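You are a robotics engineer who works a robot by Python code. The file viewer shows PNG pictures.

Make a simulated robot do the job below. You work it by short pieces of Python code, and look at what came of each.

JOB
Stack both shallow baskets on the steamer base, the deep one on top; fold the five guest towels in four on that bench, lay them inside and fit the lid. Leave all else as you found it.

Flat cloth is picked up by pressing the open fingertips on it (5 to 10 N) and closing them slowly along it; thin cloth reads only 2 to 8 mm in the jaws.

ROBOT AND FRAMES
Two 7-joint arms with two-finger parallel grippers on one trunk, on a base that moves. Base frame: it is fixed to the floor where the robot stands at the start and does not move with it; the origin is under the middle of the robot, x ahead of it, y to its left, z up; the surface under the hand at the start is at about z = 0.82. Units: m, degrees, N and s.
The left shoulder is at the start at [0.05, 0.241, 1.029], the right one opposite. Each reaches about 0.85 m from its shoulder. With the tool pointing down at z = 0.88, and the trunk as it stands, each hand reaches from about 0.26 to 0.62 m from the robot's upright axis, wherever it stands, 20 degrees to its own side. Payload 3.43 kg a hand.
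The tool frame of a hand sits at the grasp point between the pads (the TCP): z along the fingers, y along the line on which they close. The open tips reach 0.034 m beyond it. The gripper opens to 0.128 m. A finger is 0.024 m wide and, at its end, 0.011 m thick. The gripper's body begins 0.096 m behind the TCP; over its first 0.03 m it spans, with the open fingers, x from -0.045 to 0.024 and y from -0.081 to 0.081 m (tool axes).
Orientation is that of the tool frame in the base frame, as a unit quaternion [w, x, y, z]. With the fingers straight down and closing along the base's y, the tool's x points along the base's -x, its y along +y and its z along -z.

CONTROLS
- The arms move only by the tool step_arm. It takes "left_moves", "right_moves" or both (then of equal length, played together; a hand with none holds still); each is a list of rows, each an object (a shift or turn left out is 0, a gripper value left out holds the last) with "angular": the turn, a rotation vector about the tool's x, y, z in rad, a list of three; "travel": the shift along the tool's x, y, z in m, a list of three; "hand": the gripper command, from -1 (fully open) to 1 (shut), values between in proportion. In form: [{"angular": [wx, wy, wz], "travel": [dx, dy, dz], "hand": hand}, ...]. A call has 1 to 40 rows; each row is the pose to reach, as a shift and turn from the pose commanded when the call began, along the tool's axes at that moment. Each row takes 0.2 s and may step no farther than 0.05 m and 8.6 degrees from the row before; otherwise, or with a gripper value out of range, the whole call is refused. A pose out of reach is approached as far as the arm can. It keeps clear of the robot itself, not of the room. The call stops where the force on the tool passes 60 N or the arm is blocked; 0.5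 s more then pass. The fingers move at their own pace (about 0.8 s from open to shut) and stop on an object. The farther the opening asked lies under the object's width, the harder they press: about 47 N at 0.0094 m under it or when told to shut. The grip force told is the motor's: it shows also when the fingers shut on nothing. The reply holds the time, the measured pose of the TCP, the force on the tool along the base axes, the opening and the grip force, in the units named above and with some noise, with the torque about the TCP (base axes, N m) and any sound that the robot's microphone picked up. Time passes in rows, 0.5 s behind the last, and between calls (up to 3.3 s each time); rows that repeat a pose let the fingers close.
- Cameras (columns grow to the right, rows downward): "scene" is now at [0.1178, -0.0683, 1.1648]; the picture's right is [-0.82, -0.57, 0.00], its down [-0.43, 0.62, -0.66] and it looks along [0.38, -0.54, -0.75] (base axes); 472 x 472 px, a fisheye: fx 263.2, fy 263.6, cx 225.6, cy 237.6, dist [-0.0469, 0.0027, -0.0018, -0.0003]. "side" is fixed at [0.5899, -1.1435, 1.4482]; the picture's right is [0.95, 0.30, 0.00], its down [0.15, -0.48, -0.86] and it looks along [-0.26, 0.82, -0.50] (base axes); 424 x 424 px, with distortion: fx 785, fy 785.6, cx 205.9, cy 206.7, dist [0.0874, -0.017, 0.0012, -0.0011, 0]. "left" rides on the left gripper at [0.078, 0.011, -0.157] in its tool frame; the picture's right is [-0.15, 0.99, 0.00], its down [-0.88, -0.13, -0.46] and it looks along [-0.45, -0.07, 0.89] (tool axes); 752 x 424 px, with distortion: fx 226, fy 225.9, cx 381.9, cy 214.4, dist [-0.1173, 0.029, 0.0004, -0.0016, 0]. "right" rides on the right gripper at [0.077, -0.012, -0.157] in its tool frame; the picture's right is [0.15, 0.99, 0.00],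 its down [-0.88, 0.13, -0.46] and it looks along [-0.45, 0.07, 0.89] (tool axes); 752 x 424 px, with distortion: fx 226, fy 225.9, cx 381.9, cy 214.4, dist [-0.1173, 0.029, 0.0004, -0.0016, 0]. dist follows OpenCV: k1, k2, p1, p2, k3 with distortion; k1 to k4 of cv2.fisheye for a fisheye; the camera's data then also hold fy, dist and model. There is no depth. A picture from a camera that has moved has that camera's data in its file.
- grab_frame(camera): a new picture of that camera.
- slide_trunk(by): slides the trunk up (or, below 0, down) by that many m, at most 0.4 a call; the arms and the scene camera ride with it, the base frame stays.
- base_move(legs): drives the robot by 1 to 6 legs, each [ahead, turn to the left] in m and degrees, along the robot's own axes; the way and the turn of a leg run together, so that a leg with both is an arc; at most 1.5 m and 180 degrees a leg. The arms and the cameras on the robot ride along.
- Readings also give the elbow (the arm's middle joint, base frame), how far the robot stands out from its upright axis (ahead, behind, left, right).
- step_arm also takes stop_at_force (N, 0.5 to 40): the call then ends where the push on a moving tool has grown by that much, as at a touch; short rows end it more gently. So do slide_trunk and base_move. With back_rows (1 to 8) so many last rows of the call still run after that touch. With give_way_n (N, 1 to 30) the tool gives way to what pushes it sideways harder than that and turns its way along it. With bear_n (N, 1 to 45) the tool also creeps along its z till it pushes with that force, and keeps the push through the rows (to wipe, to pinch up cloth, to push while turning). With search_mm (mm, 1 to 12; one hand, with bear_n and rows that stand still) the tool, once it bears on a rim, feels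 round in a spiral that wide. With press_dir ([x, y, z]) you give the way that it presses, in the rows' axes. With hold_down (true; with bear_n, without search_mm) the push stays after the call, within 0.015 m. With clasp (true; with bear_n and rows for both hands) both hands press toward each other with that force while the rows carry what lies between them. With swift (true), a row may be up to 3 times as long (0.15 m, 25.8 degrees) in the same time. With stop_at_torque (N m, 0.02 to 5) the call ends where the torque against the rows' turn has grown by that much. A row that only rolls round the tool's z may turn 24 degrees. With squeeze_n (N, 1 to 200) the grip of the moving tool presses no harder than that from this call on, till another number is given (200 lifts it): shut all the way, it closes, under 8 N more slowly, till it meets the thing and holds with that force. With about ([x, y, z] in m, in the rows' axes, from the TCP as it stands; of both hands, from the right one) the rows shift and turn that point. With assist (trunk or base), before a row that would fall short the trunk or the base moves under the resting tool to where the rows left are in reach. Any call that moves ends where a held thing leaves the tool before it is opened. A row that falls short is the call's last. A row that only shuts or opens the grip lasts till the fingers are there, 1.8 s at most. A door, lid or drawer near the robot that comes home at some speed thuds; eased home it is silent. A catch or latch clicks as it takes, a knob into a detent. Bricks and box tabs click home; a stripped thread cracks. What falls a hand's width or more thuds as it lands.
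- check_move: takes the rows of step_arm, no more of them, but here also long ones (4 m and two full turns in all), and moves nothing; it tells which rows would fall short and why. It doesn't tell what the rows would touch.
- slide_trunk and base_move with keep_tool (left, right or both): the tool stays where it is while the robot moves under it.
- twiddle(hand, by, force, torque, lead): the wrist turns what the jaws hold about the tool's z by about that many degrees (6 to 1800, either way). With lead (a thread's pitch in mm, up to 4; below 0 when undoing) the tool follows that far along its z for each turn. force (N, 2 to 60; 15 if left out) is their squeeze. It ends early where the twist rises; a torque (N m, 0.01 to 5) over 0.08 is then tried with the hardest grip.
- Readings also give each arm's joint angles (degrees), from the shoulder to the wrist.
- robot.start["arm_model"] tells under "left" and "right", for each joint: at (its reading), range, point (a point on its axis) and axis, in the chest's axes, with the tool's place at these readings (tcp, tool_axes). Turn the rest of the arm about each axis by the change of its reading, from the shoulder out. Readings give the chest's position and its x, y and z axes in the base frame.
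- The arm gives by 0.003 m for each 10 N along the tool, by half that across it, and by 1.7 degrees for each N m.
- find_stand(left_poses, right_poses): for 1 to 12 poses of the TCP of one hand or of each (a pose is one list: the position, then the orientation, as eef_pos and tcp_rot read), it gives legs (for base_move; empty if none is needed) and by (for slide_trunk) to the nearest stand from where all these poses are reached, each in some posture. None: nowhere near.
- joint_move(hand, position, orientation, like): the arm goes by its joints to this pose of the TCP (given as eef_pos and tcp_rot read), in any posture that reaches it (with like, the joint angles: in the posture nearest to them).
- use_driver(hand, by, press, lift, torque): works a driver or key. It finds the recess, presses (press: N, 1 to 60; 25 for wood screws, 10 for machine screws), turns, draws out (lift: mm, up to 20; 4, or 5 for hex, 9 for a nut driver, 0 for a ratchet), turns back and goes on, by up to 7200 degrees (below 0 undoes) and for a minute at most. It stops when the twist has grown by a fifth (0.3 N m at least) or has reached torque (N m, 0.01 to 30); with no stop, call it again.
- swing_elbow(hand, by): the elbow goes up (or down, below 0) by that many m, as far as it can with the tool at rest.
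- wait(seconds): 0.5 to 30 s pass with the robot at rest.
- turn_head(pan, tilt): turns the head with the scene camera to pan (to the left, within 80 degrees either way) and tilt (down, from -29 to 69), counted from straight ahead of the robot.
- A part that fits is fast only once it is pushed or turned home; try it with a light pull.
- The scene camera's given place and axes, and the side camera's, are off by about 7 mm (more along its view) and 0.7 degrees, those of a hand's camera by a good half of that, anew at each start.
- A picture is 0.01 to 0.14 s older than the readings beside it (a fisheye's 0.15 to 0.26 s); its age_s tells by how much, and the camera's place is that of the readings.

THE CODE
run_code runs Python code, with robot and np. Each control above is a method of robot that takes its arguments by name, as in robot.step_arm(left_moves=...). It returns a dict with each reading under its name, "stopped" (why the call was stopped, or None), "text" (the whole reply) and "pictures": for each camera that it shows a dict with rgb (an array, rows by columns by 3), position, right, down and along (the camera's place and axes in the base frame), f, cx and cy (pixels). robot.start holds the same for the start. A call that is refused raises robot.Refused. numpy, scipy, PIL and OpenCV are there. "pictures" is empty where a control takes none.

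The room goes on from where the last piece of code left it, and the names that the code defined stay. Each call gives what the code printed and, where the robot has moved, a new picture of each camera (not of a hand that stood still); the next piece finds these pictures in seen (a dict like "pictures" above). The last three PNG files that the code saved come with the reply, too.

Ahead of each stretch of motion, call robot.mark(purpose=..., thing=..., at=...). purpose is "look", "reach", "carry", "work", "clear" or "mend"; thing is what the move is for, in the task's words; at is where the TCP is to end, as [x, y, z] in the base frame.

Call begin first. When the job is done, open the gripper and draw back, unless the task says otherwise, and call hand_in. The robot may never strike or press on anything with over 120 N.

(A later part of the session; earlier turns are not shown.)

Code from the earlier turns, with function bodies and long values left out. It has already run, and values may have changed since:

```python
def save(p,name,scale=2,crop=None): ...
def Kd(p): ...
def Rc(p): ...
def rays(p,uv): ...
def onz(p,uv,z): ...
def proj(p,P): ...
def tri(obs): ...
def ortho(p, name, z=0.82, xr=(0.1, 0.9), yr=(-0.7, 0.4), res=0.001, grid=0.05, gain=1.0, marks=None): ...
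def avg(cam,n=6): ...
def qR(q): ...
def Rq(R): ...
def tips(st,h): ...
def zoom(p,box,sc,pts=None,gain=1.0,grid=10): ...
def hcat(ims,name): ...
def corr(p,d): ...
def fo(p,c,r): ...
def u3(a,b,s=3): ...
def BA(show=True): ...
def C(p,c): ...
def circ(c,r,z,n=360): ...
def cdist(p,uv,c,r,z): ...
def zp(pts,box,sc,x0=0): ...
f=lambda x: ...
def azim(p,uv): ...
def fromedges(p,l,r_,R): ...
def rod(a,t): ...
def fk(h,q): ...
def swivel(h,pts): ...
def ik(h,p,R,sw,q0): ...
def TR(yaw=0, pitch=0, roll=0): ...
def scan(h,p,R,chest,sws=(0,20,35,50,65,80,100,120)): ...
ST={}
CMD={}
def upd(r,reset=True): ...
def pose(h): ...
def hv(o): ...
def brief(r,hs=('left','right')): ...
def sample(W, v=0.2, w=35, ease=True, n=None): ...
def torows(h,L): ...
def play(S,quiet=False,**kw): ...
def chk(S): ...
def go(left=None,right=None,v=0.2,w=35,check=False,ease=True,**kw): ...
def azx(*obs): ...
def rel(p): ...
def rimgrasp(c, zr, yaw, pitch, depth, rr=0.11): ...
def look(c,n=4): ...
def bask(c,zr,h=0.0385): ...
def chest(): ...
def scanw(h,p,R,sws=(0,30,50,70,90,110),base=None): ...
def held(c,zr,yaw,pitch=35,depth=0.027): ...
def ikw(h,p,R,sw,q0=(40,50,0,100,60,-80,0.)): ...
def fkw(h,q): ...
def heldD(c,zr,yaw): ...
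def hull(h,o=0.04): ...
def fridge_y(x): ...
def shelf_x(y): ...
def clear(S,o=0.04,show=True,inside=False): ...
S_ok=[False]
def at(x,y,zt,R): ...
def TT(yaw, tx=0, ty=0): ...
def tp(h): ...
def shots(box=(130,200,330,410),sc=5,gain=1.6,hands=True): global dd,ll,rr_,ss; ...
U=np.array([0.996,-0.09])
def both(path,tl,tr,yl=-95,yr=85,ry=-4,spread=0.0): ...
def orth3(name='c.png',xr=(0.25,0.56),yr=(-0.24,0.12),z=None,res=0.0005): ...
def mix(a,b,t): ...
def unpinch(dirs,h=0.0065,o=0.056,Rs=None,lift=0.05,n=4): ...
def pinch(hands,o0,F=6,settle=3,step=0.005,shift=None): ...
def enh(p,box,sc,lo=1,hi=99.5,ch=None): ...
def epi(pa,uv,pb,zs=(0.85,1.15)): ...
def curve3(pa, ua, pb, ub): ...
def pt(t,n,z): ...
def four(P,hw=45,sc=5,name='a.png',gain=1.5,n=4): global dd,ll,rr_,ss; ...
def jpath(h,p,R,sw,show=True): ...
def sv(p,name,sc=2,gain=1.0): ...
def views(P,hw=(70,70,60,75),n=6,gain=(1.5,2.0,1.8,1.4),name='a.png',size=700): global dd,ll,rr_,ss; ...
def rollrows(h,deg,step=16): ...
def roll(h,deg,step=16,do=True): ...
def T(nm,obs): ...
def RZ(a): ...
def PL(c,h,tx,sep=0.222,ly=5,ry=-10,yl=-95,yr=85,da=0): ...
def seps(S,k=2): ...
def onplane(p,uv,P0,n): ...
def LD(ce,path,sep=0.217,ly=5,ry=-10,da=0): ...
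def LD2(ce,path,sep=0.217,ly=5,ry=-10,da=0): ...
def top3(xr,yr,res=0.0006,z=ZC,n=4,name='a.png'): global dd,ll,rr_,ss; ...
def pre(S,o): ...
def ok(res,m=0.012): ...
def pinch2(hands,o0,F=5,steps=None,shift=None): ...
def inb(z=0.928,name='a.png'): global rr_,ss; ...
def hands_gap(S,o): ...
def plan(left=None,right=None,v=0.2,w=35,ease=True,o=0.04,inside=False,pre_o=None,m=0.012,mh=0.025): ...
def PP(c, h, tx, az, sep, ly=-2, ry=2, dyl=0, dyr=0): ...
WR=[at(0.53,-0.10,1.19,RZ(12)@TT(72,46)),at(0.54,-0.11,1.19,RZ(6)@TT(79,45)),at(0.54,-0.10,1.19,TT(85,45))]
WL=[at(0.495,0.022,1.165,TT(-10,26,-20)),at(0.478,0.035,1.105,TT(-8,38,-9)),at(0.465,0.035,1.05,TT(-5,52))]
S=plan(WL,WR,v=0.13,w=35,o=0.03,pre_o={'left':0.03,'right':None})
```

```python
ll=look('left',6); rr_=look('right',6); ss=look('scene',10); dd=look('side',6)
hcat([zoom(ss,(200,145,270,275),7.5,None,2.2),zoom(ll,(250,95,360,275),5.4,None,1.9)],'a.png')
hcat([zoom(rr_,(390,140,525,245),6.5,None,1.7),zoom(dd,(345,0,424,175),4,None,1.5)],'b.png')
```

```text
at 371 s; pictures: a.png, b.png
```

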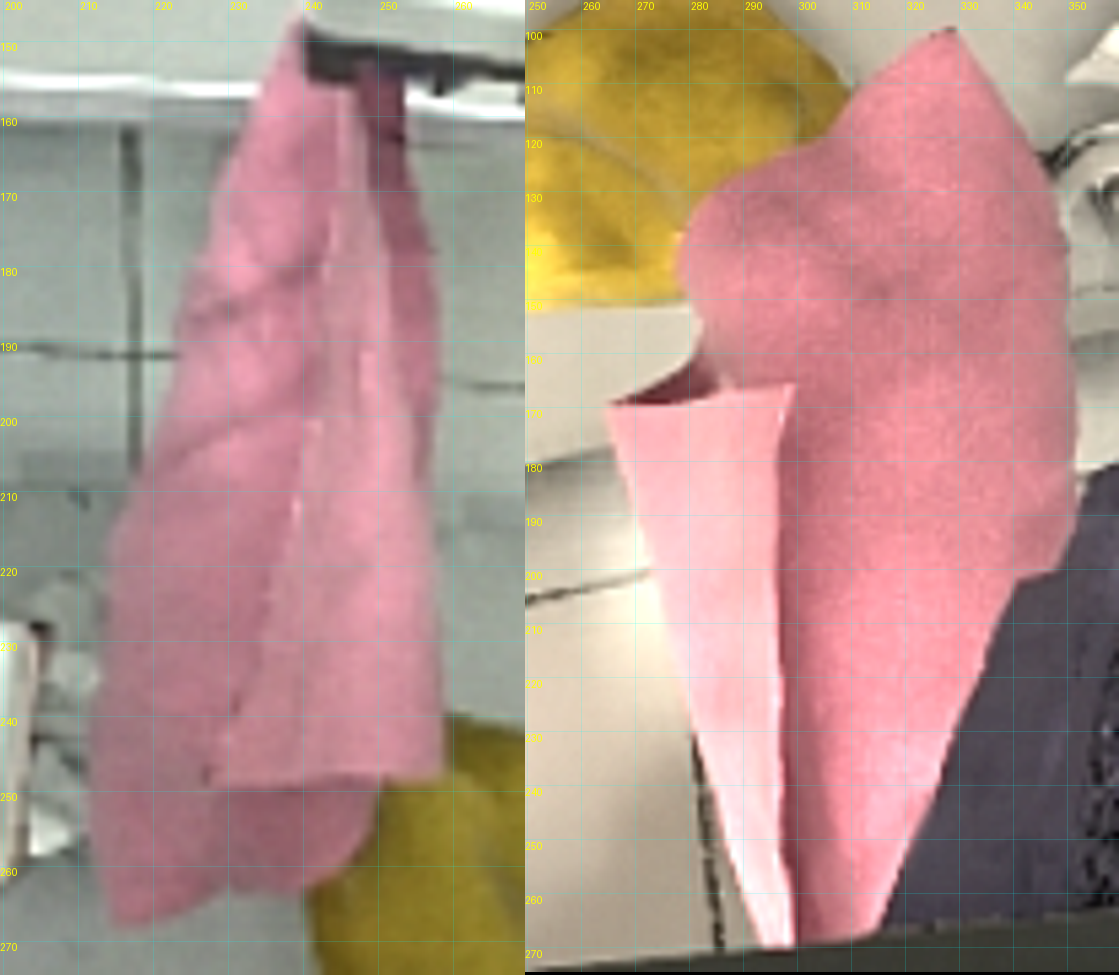

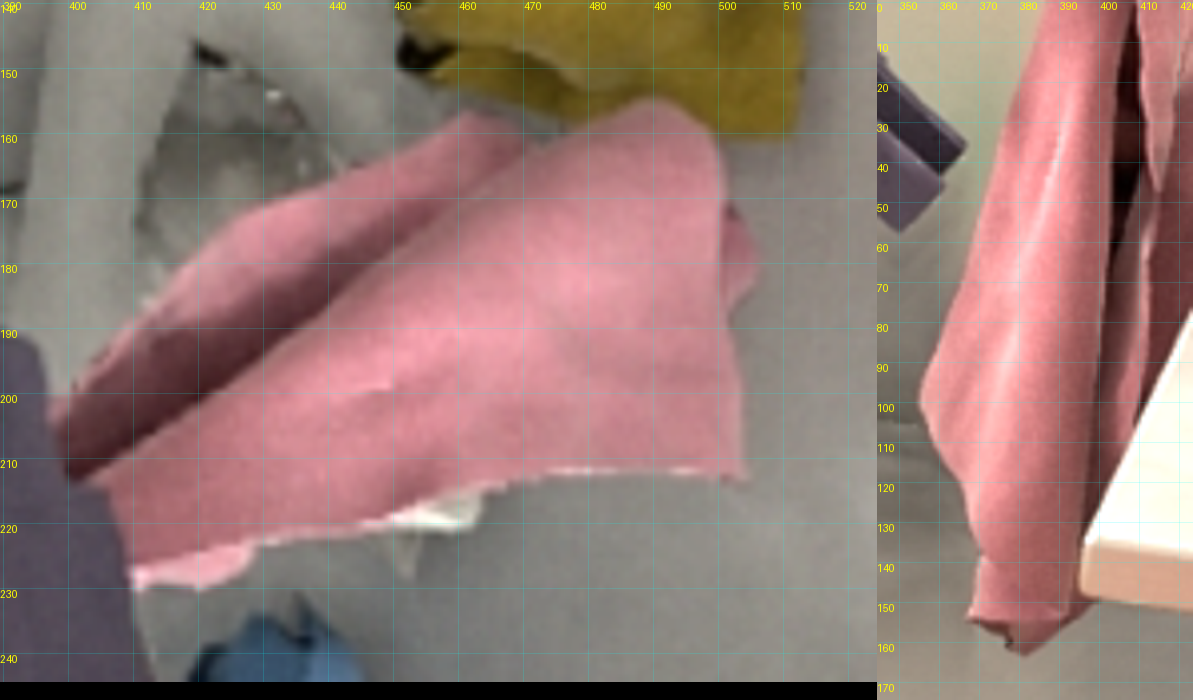

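```python
L_=T('L',[(ll,(299.5,165.5)),(ss,(226.5,249)),(rr_,(504.5,213))])
T('fold',[(ll,(264.5,169.5)),(ss,(258.5,247.5))])
T('bottom',[(ll,(327,99.5)),(ss,(215,268))])
print(curve3(ll,[(299.5,165.5),(296.5,178),(296.5,200),(297,225),(297,250),(299,268)],ss,[(226.5,249),(230.5,240),(235,228),(238,215),(241,198),(243,180),(244,160)]))
print(curve3(ll,[(295,166),(288,167),(278,169),(268,169.5)],ss,[(226.5,249),(235,249),(245,248),(258.5,247.5)]))
print(curve3(ll,[(327,99.5),(315,108),(304,121),(288,127),(278,143),(282,156)],ss,[(215,268),(222,266),(230,263),(240,262),(247,258),(250,249)]))
```

```text
L [ 0.4792 -0.0525  0.997 ] [0.0009 0.0007 0.0002] | ll [298.8 165. ] rr [504.4 213.1] ss [226.4 248.7] dd [356.5 100.8]
fold [ 0.5176 -0.1214  0.968 ] [0.0008 0.0008] | ll [264.  169.1] rr [498.2 157.3] ss [258.4 247.2] dd [375.2 141.6]
bottom [ 0.5198 -0.0225  0.8889] [0.0005 0.0005] | ll [326.7  99.2] rr [497.2 203.7] ss [214.9 267.8] dd [379.1 161.1]
[[ 0.4832 -0.0537  0.9956  0.    ]
 [ 0.4808 -0.0575  1.0104  0.    ]
 [ 0.4905 -0.0653  1.0312  0.    ]
 [ 0.4965 -0.0712  1.0575  0.    ]
 [ 0.4963 -0.0747  1.0848  0.    ]
 [ 0.5003 -0.0772  1.1041  0.    ]]
[[ 0.4779 -0.0564  0.9976  0.    ]
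 [ 0.4819 -0.0668  0.9944  0.    ]
 [ 0.4917 -0.0851  0.9879  0.    ]
 [ 0.5059 -0.1077  0.9769  0.    ]]
[[ 8.689e-01 -1.217e-01  5.804e-01  1.000e-04]
 [ 5.442e-01 -4.930e-02  8.766e-01  0.000e+00]
 [ 6.337e-01 -1.072e-01  8.223e-01  0.000e+00]
 [ 5.214e-01 -8.330e-02  9.131e-01  0.000e+00]
 [ 4.576e-01 -6.240e-02  9.783e-01  0.000e+00]
 [ 5.348e-01 -1.040e-01  9.452e-01  8.000e-04]]
at 371 s; pictures: none, as the robot has not moved
```

```python
R_=TR(-75,50); g=L_+[0.006,-0.0225,-0.003]
WL=[at(0.475,0.01,1.04,TR(-30,40)),at(*(g-0.045*R_[:,2]+[0,0,0.002]),TR(-70,46)),at(*g,R_)]
S=plan(WL,None,v=[0.12,0.12,0.06],w=35,o=0.03)
robot.mark(purpose='reach',thing='pink guest towel (neighbouring corner)',at=WL[-1][0].round(3).tolist())
if S_ok[0]:
    r=play(S); views(g,hw=(45,60,30,50),gain=(1.9,1.7,2.2,1.5))
```

```text
clear: {'l.elbowworst': '-0.013@7'} hands 0.070@4
check: 15 rows; every row is in reach
TOO NEAR {('left', 'elbowworst'): (np.float64(-0.013254882627576903), 7)}
NOT OK
at 371 s; pictures: scene, side
```

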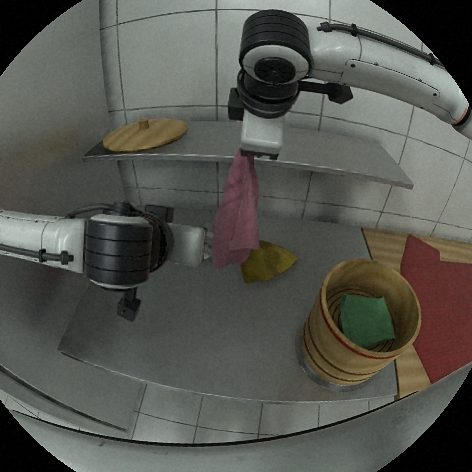

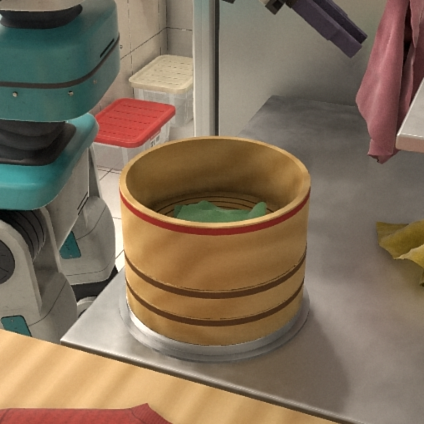

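```python
R_=TR(-78,48); g=L_+[0.0055,-0.0225,-0.003]
WL=[at(0.472,-0.004,1.035,TR(-25,37)),at(*(g-0.043*R_[:,2]+[0,0,0.002]),TR(-70,39)),at(*g,R_)]
S=plan(WL,None,v=[0.12,0.12,0.06],w=35,o=0.03)
if S_ok[0]:
    r=play(S); views(g,hw=(45,60,30,50),gain=(1.9,1.7,2.2,1.5))
```

```text
clear: {'l.elbowworst': '0.006@7'} hands 0.052@4
check: 15 rows; every row is in reach
t 374.3 stopped: None chest [-0.0446, -0.0898, 1.2243] [-0.0446, -0.0906, 9.0]
  left [0.4785, -0.051, 1.0164] F [0.0, 0.4, 0.8] T [0.04, 0.02, -0.13] open 0.0304 0.0 q [78.5, 28.4, -82.1, 84.8, 108.9, -51.9, -41.5] E [0.223, 0.326, 1.171]
  > left joints allow a turn about the tool's z of: [130.0, -240.0]
  > stops so far: 1
at 374 s; pictures: scene, left, side, a.png
```

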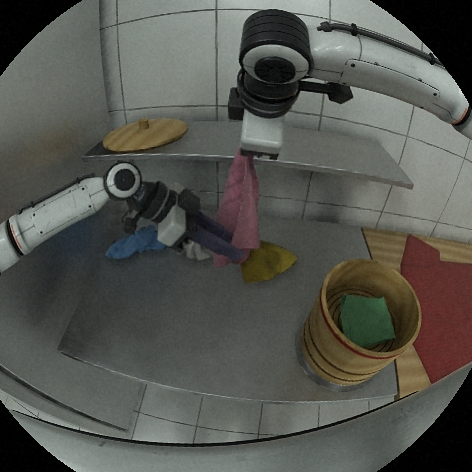

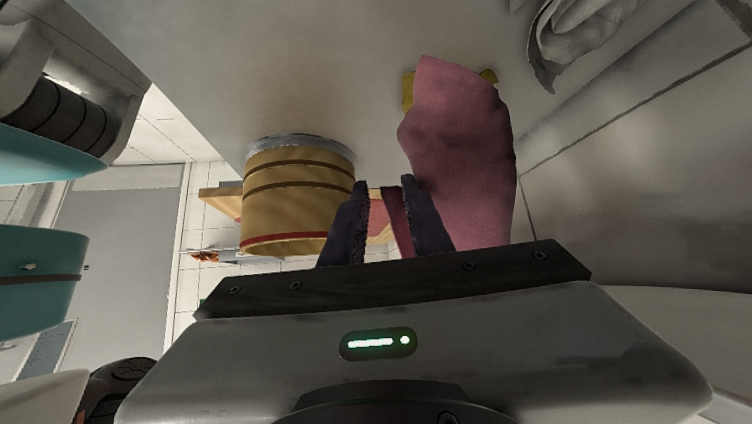

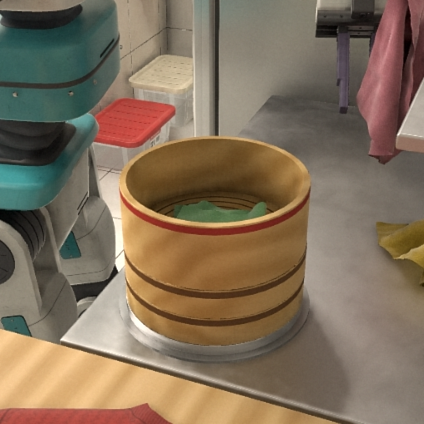

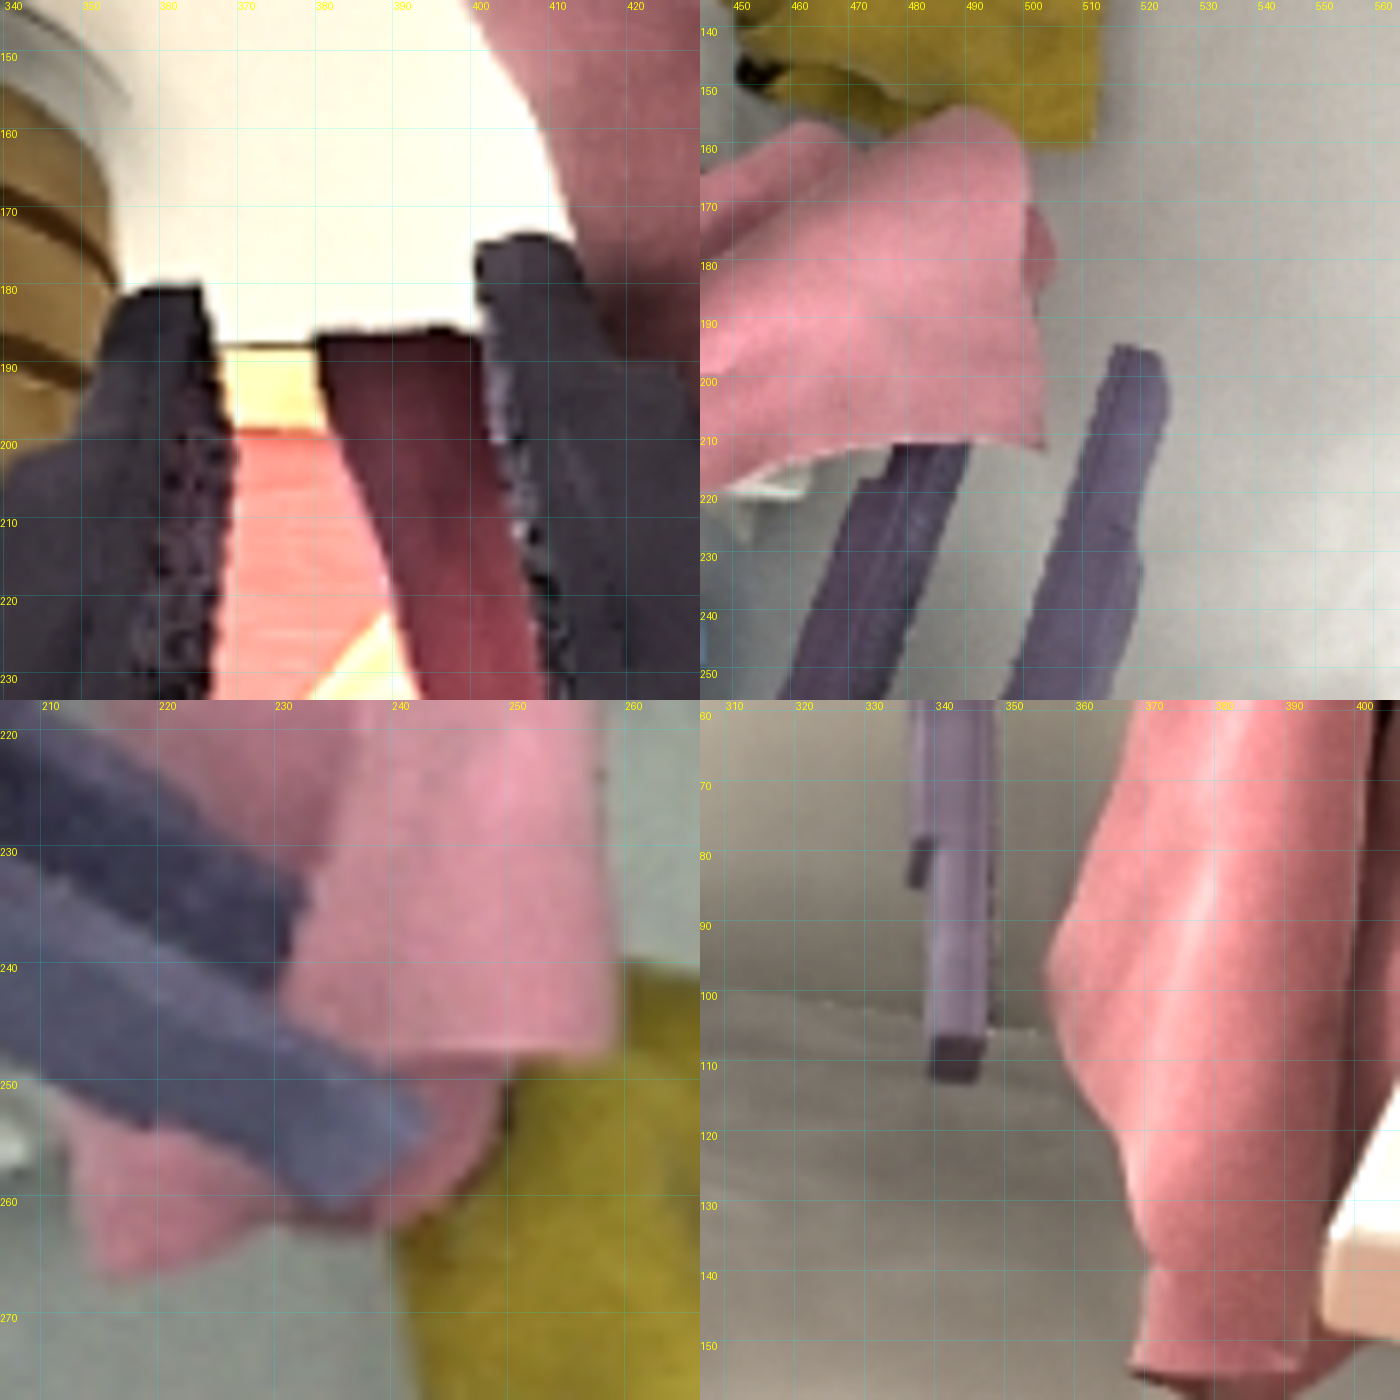

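```python
p,R=CMD['left']; S={'left':[(p+R[:,1]*0.003,R,0.0)]*2}
r=play(S)
a,b=PL([0.335,-0.028],0.262,12,sep=0.216,da=3)
WL=[at(0.465,-0.02,1.015,TT(-88,10,-32)),at(0.41,0.05,1.05,TT(-93,10,-10)),a]
WR=[at(0.505,-0.115,1.18,TT(86,38)),at(0.425,-0.13,1.135,TT(87,22,-5)),b]
S=plan(WL,WR,v=0.16,w=35,o=0.004); seps(S,1)
robot.mark(purpose='work',thing='pink guest towel (spread it)',at=a[0].round(3).tolist())
if S_ok[0] and ST['left_opening']>0.001: r=play(S)
```

```text
t 375.2 stopped: None chest [-0.0445, -0.0898, 1.2243] [-0.0446, -0.0906, 9.0]
  left [0.4816, -0.0497, 1.0161] F [-0.5, 0.1, -0.2] T [-0.11, 0.02, -0.14] open 0.0018 46.9 q [78.4, 28.1, -81.8, 83.9, 109.1, -52.3, -42.2] E [0.224, 0.325, 1.17]
  > left joints allow a turn about the tool's z of: [130.0, -240.0]
  > stops so far: 1
clear: {'l.elbowworst': '0.009@8'} hands 0.045@11
check: 11 rows; every row is in reach
[0.202, 0.199, 0.196, 0.195, 0.195, 0.198, 0.2, 0.203, 0.207, 0.212, 0.213]
t 377.9 stopped: None chest [-0.0445, -0.0896, 1.2232] [-0.0445, -0.0906, 9.0]
  left [0.3322, 0.0778, 1.1128] F [-0.5, -0.9, -0.4] T [0.25, 0.09, 0.01] open 0.0018 46.7 q [113.6, 32.9, -91.7, 117.8, 99.5, -92.8, -16.5] E [0.192, 0.343, 1.331]
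  right [0.3244, -0.1302, 1.1113] F [-0.2, -0.6, -1.5] T [0.44, -0.44, 0.16] open 0.0018 47.0 q [118.5, 23.8, -95.0, 118.0, 106.1, -95.9, 12.0] E [0.311, -0.388, 1.361]
  > left joints allow a turn about the tool's z of: [150.0, -190.0]
  > right joints allow a turn about the tool's z of: [200.0, -180.0]
  > stops so far: 1
at 378 s; pictures: scene, right, left, side
```

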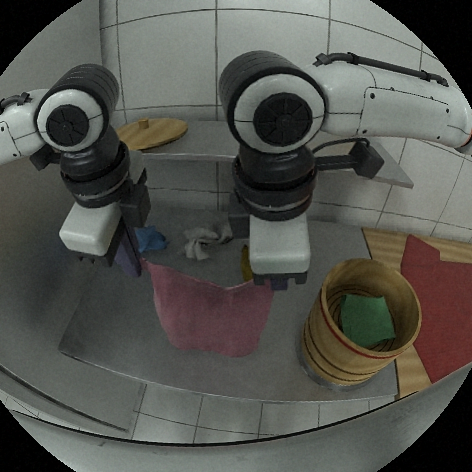

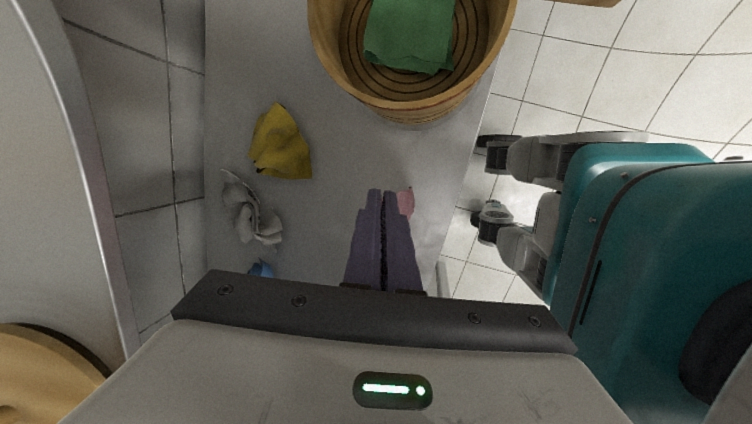

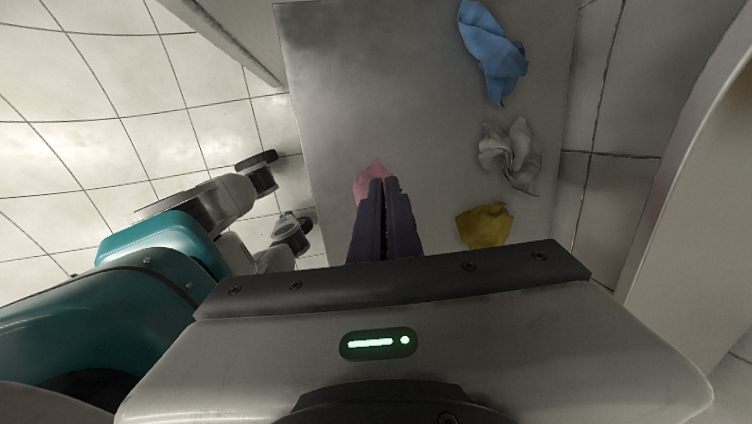

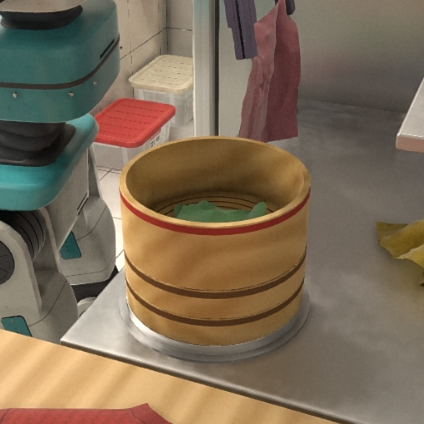

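```python
def hang():
    global ll,rr_,ss,dd
    ll=look('left',6); rr_=look('right',6); ss=look('scene',8); dd=look('side',5)
    zoom(ss,(115,235,310,385),6.5,None,2.2).save('a.png')
    hcat([zoom(ll,(335,125,425,215),6.5,None,1.7),zoom(rr_,(340,150,430,240),6.5,None,1.7),zoom(dd,(215,0,320,150),3.9,None,1.7)],'b.png')
hang()
```

```text
at 380 s; pictures: a.png, b.png
```

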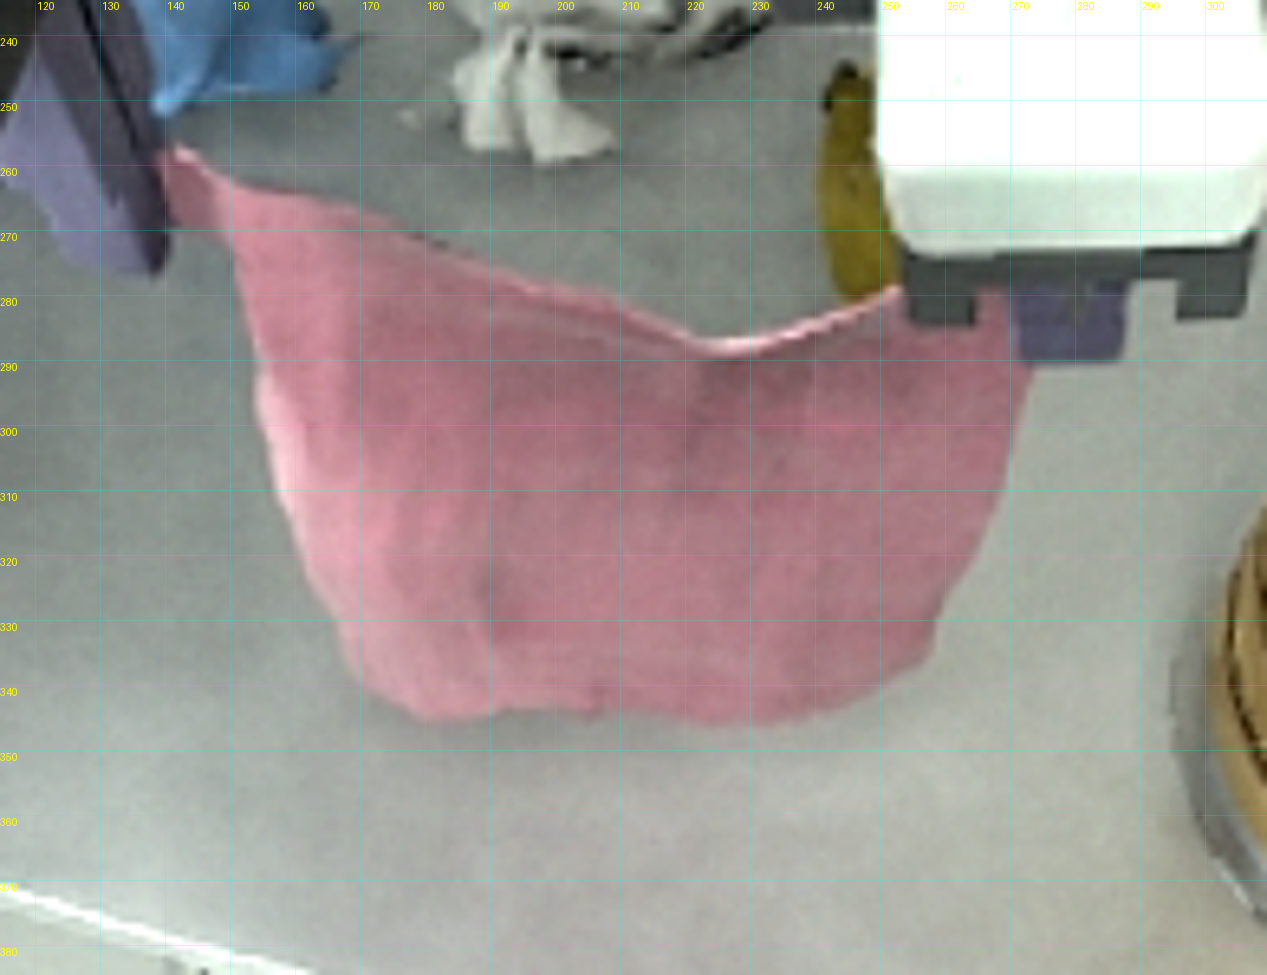

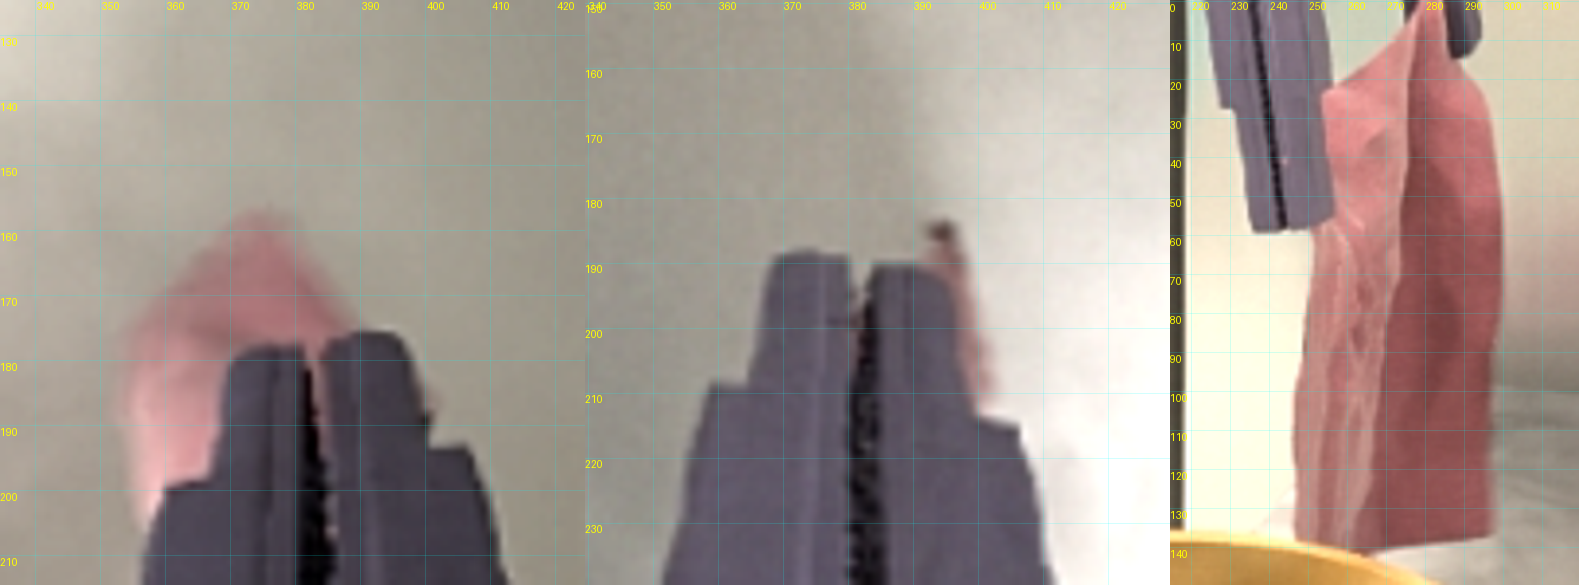

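```python
a,b=PL([0.335,-0.034],0.262,10,sep=0.230,da=3)
S=plan([a],[b],v=0.04,w=35,o=0.004)
if S_ok[0]: r=play(S)
hang()
```

```text
clear: {'l.elbowworst': '0.015@1'} hands 0.049@1
check: 3 rows; every row is in reach
t 383.8 stopped: None chest [-0.0445, -0.0897, 1.2232] [-0.0446, -0.0906, 9.0]
  left [0.3333, 0.0777, 1.113] F [-0.6, -0.6, 0.4] T [0.09, 0.0, 0.07] open 0.0018 47.3 q [113.1, 32.4, -91.5, 115.6, 101.2, -93.6, -18.3] E [0.195, 0.341, 1.329]
  right [0.3248, -0.1434, 1.1113] F [0.4, 0.4, -2.7] T [-0.05, -0.32, 0.11] open 0.0018 47.3 q [118.1, 26.5, -94.9, 118.5, 107.2, -96.5, 10.4] E [0.309, -0.402, 1.356]
  > left joints allow a turn about the tool's z of: [150.0, -220.0]
  > right joints allow a turn about the tool's z of: [200.0, -180.0]
  > stops so far: 1
at 384 s; pictures: scene, right, side, a.png, b.png
```

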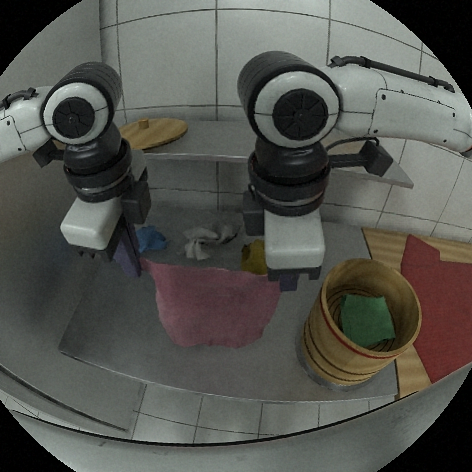

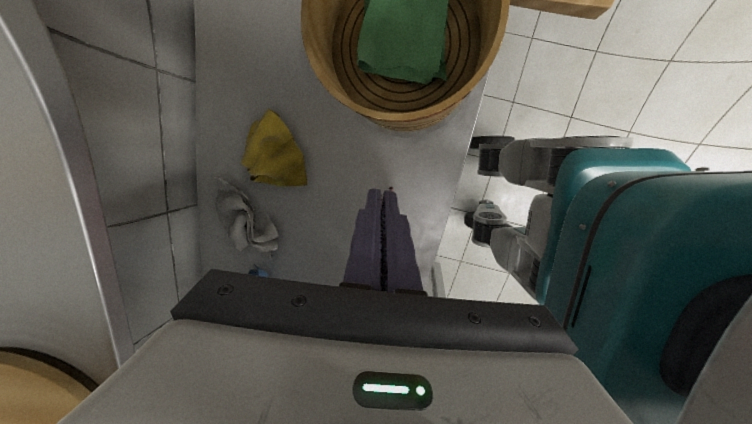

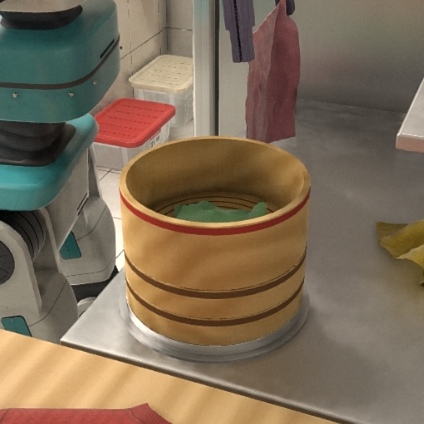

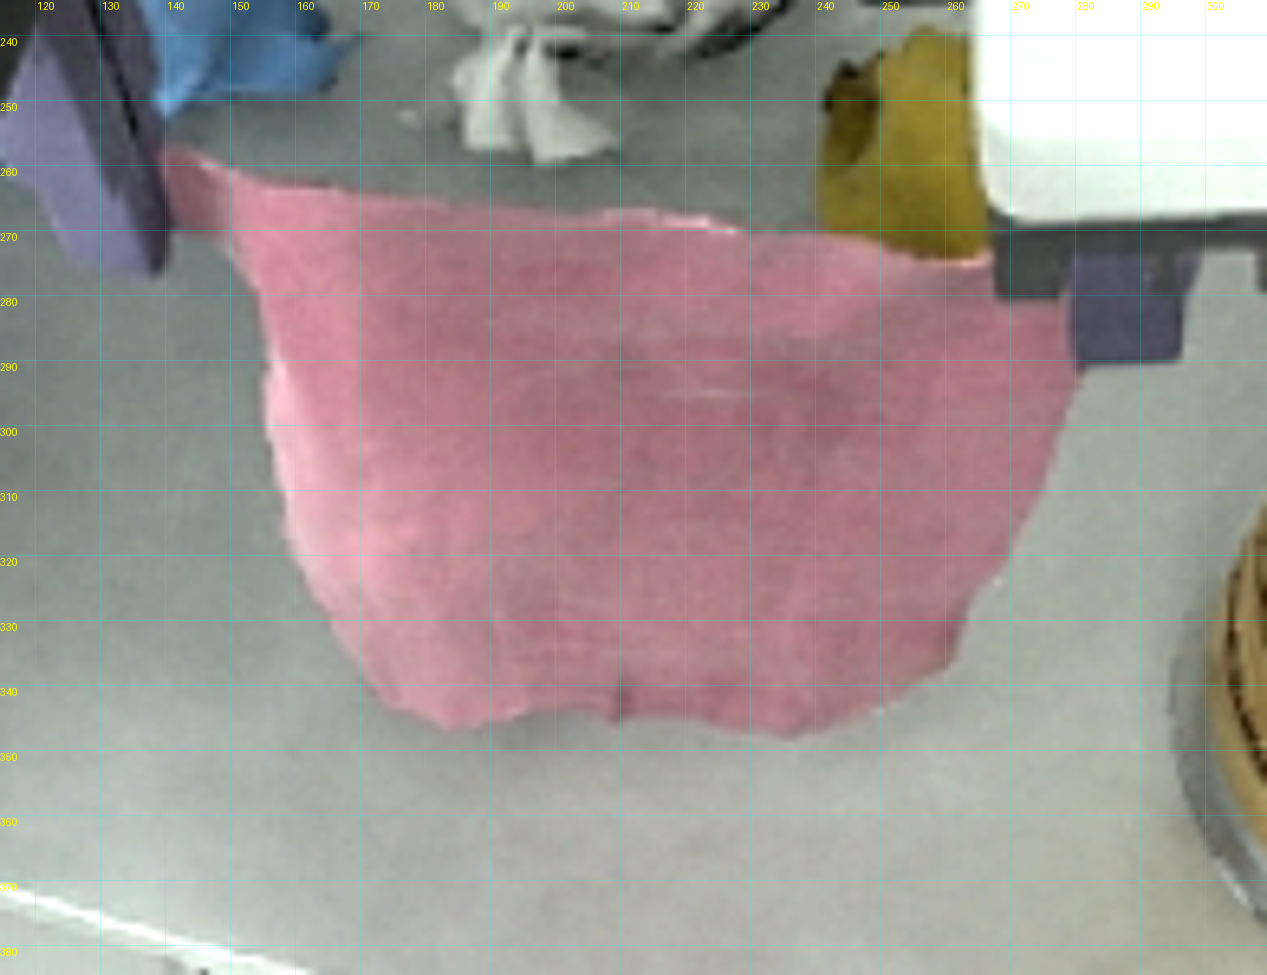

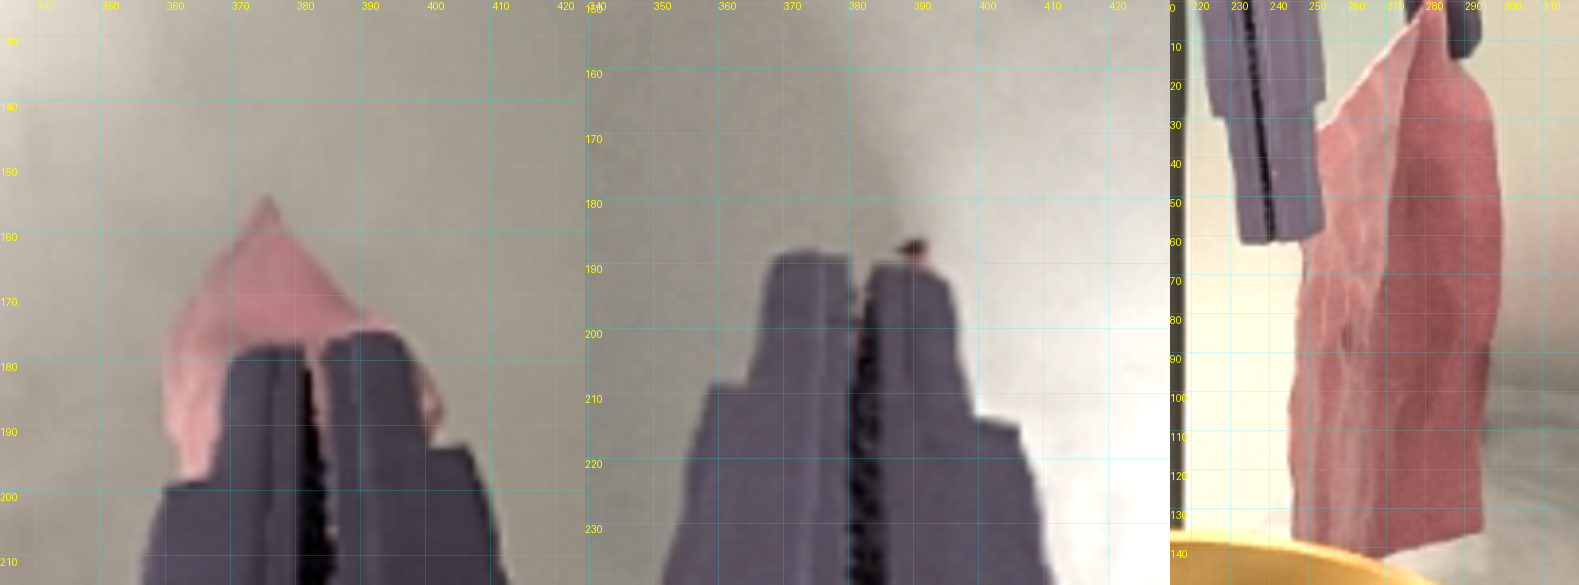

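```python
T('BL',[(ll,(375.5,155)),(dd,(294.5,136))])
a,b=PL([0.335,-0.02],0.262,10,sep=0.230,ly=17,ry=-3,yl=-70,da=3)
S=plan([a],[b],v=0.04,w=30,o=0.004,mh=0.02)
if S_ok[0]: r=play(S)
```

```text
BL [0.3631 0.0872 0.8611] [0.0018 0.0018] | ll [376.4 154.6] rr [369.2 283.1] ss [160.2 324.8] dd [293.5 136. ]
clear: {'l.elbowworst': '0.020@1'} hands 0.036@6
check: 6 rows; every row is in reach
t 385.7 stopped: None chest [-0.0444, -0.0898, 1.2236] [-0.0446, -0.0906, 9.0]
  left [0.3334, 0.085, 1.1125] F [-1.2, -1.7, 1.5] T [0.29, -0.12, -0.22] open 0.0018 47.0 q [117.1, 24.3, -97.2, 113.0, 100.8, -99.4, 9.6] E [0.21, 0.303, 1.354]
  right [0.3255, -0.1335, 1.1122] F [1.0, -2.0, -2.7] T [0.35, -0.42, 0.26] open 0.0018 47.1 q [116.6, 30.3, -92.6, 120.7, 105.7, -92.1, 9.9] E [0.307, -0.421, 1.347]
  > left joints allow a turn about the tool's z of: [180.0, -190.0]
  > right joints allow a turn about the tool's z of: [200.0, -180.0]
  > stops so far: 1
at 386 s; pictures: scene, right, left, side
```

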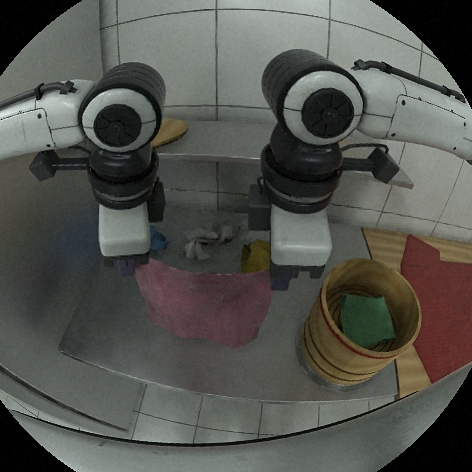

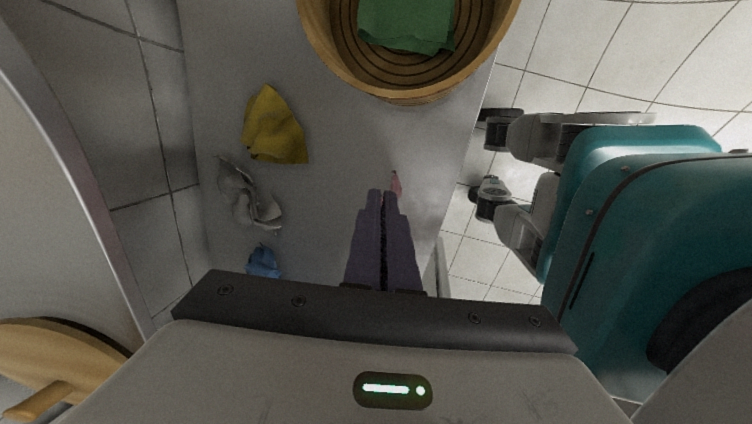

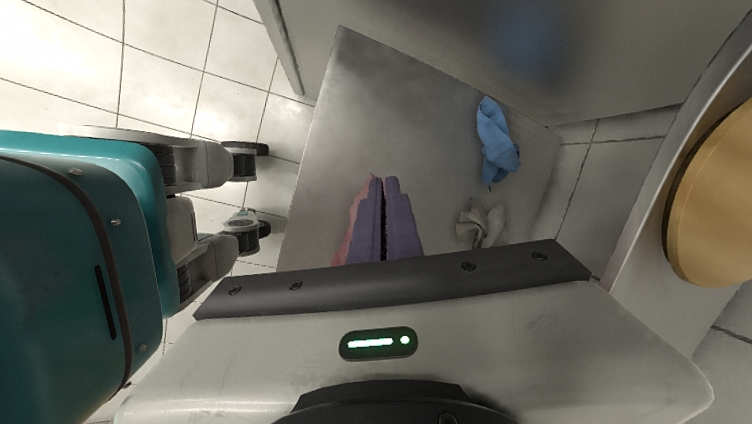

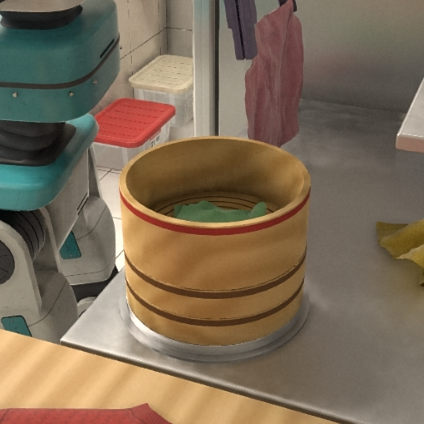

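```python
hang()
```

```text
at 387 s; pictures: a.png, b.png
```

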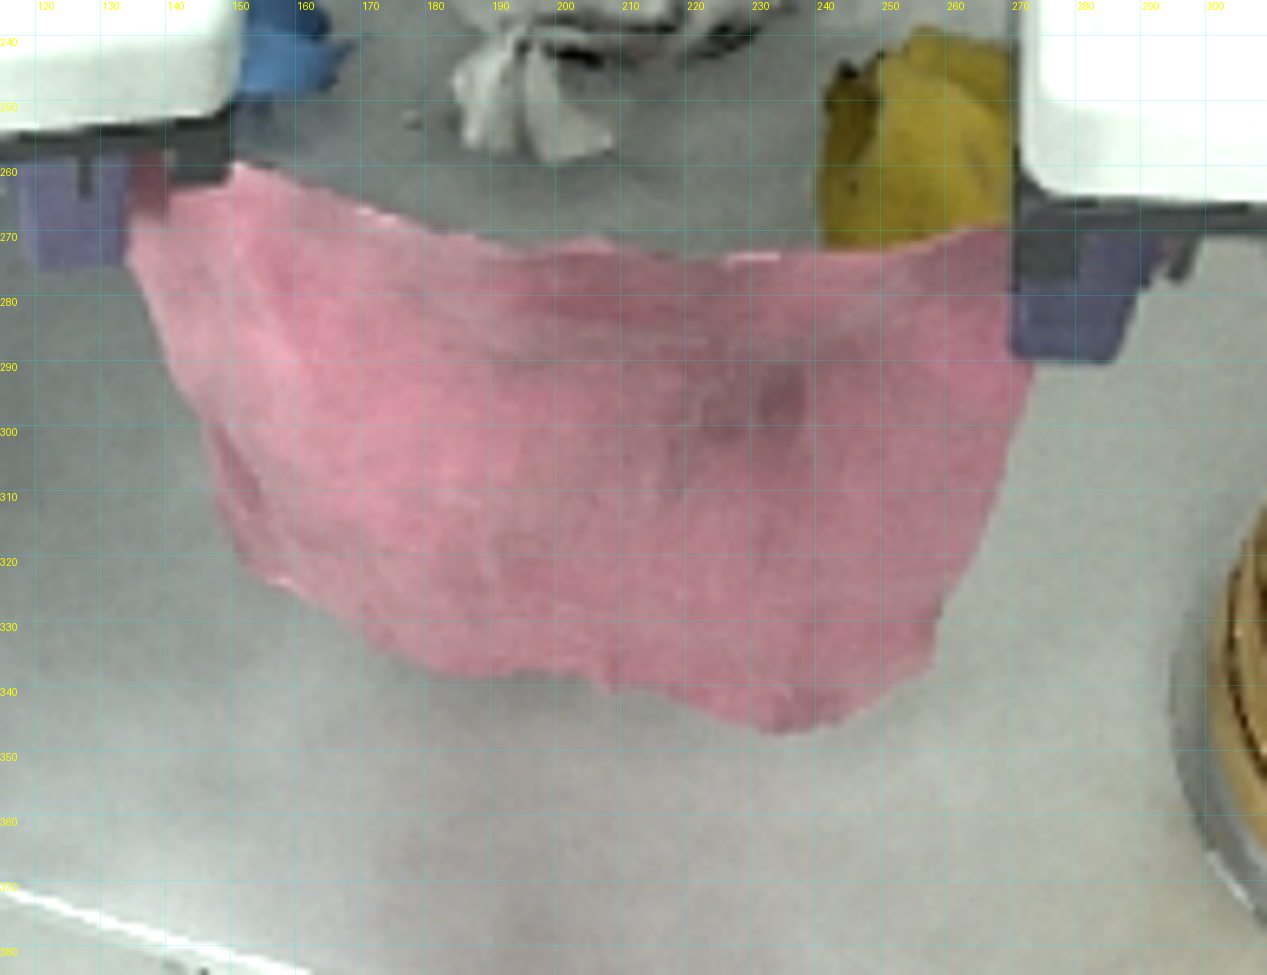

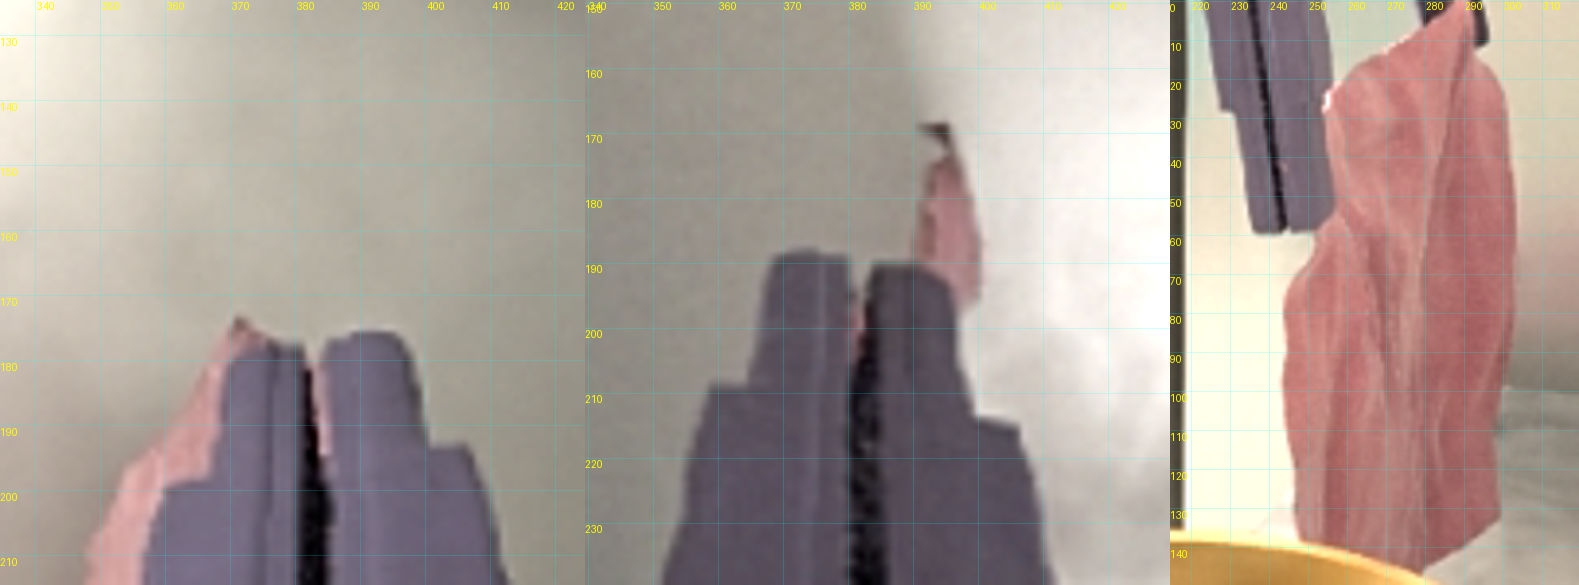

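```python
T('BL',[(ll,(371.5,173.5)),(ss,(151,322))]); T('BR',[(rr_,(393,169)),(ss,(257,337))])
def LDx(ce,path,sep,da=3,**kw):
    u=RZ(da)[:2,:2]@U; W=[PL(np.array(ce)+u*d,h,tx,sep,da=da,**kw) for d,h,tx in path]
    return [w[0] for w in W],[w[1] for w in W]
KW=dict(ly=17,ry=-3,yl=-72)
ce=np.array([0.345,-0.018])
WL,WR=LDx(ce,[(-0.012,0.25,9),(0.05,0.210,8),(0.10,0.160,8),(0.152,0.097,8)],0.234,**KW)
a,b=LDx(ce,[(0.108,0.078,14),(0.058,0.042,23),(0.026,0.019,28)],0.234,**KW); clear(sample({'left':WL+a,'right':WR+b}),0.03)
S=plan(WL,WR,v=[0.05,0.25,0.22,0.15],w=35,o=0.004,mh=0.02)
robot.mark(purpose='work',thing='pink guest towel (first fold)',at=WL[-1][0].round(3).tolist())
if S_ok[0]:
    r=play(S); top3((0.27,0.56),(-0.2,0.16))
```

```text
BL [0.3675 0.1082 0.8637] [0.0016 0.0016] | ll [371.  172.8] rr [369.4 267.8] ss [151.5 321.6] dd [298.5 130. ]
BR [ 0.3437 -0.1236  0.8783] [0.0019 0.0019] | ll [336.8 289. ] rr [393.8 168.2] ss [256.3 336.4] dd [252.9 181.5]
clear: {'l.shelf': '0.056@7', 'l.tips': '0.004@12', 'l.elbowworst': '0.040@12', 'r.stack': '0.015@11', 'r.shelf': '0.049@7', 'r.tips': '0.006@12'} hands 0.040@4
clear: {'l.shelf': '0.056@9', 'l.elbowworst': '0.043@2', 'r.shelf': '0.049@9'} hands 0.038@1
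check: 9 rows; every row is in reach
t 388.7 stopped: None chest [-0.0446, -0.0897, 1.2237] [-0.0446, -0.0906, 9.0]
  left [0.4967, 0.0828, 0.9468] F [-0.4, -1.7, 1.9] T [0.28, -0.05, -0.09] open 0.0018 46.8 q [95.5, 8.6, -109.3, 71.6, 84.3, -83.6, -14.0] E [0.27, 0.229, 1.247]
  right [0.4882, -0.1386, 0.9469] F [0.8, 0.4, -0.4] T [-0.24, -0.16, 0.1] open 0.0018 47.1 q [95.9, 26.2, -106.0, 89.9, 86.8, -77.0, -15.3] E [0.341, -0.396, 1.248]
  > left joints allow a turn about the tool's z of: [150.0, -190.0]
  > right joints allow a turn about the tool's z of: [190.0, -150.0]
  > stops so far: 1
at 389 s; pictures: scene, right, left, side, a.png
```

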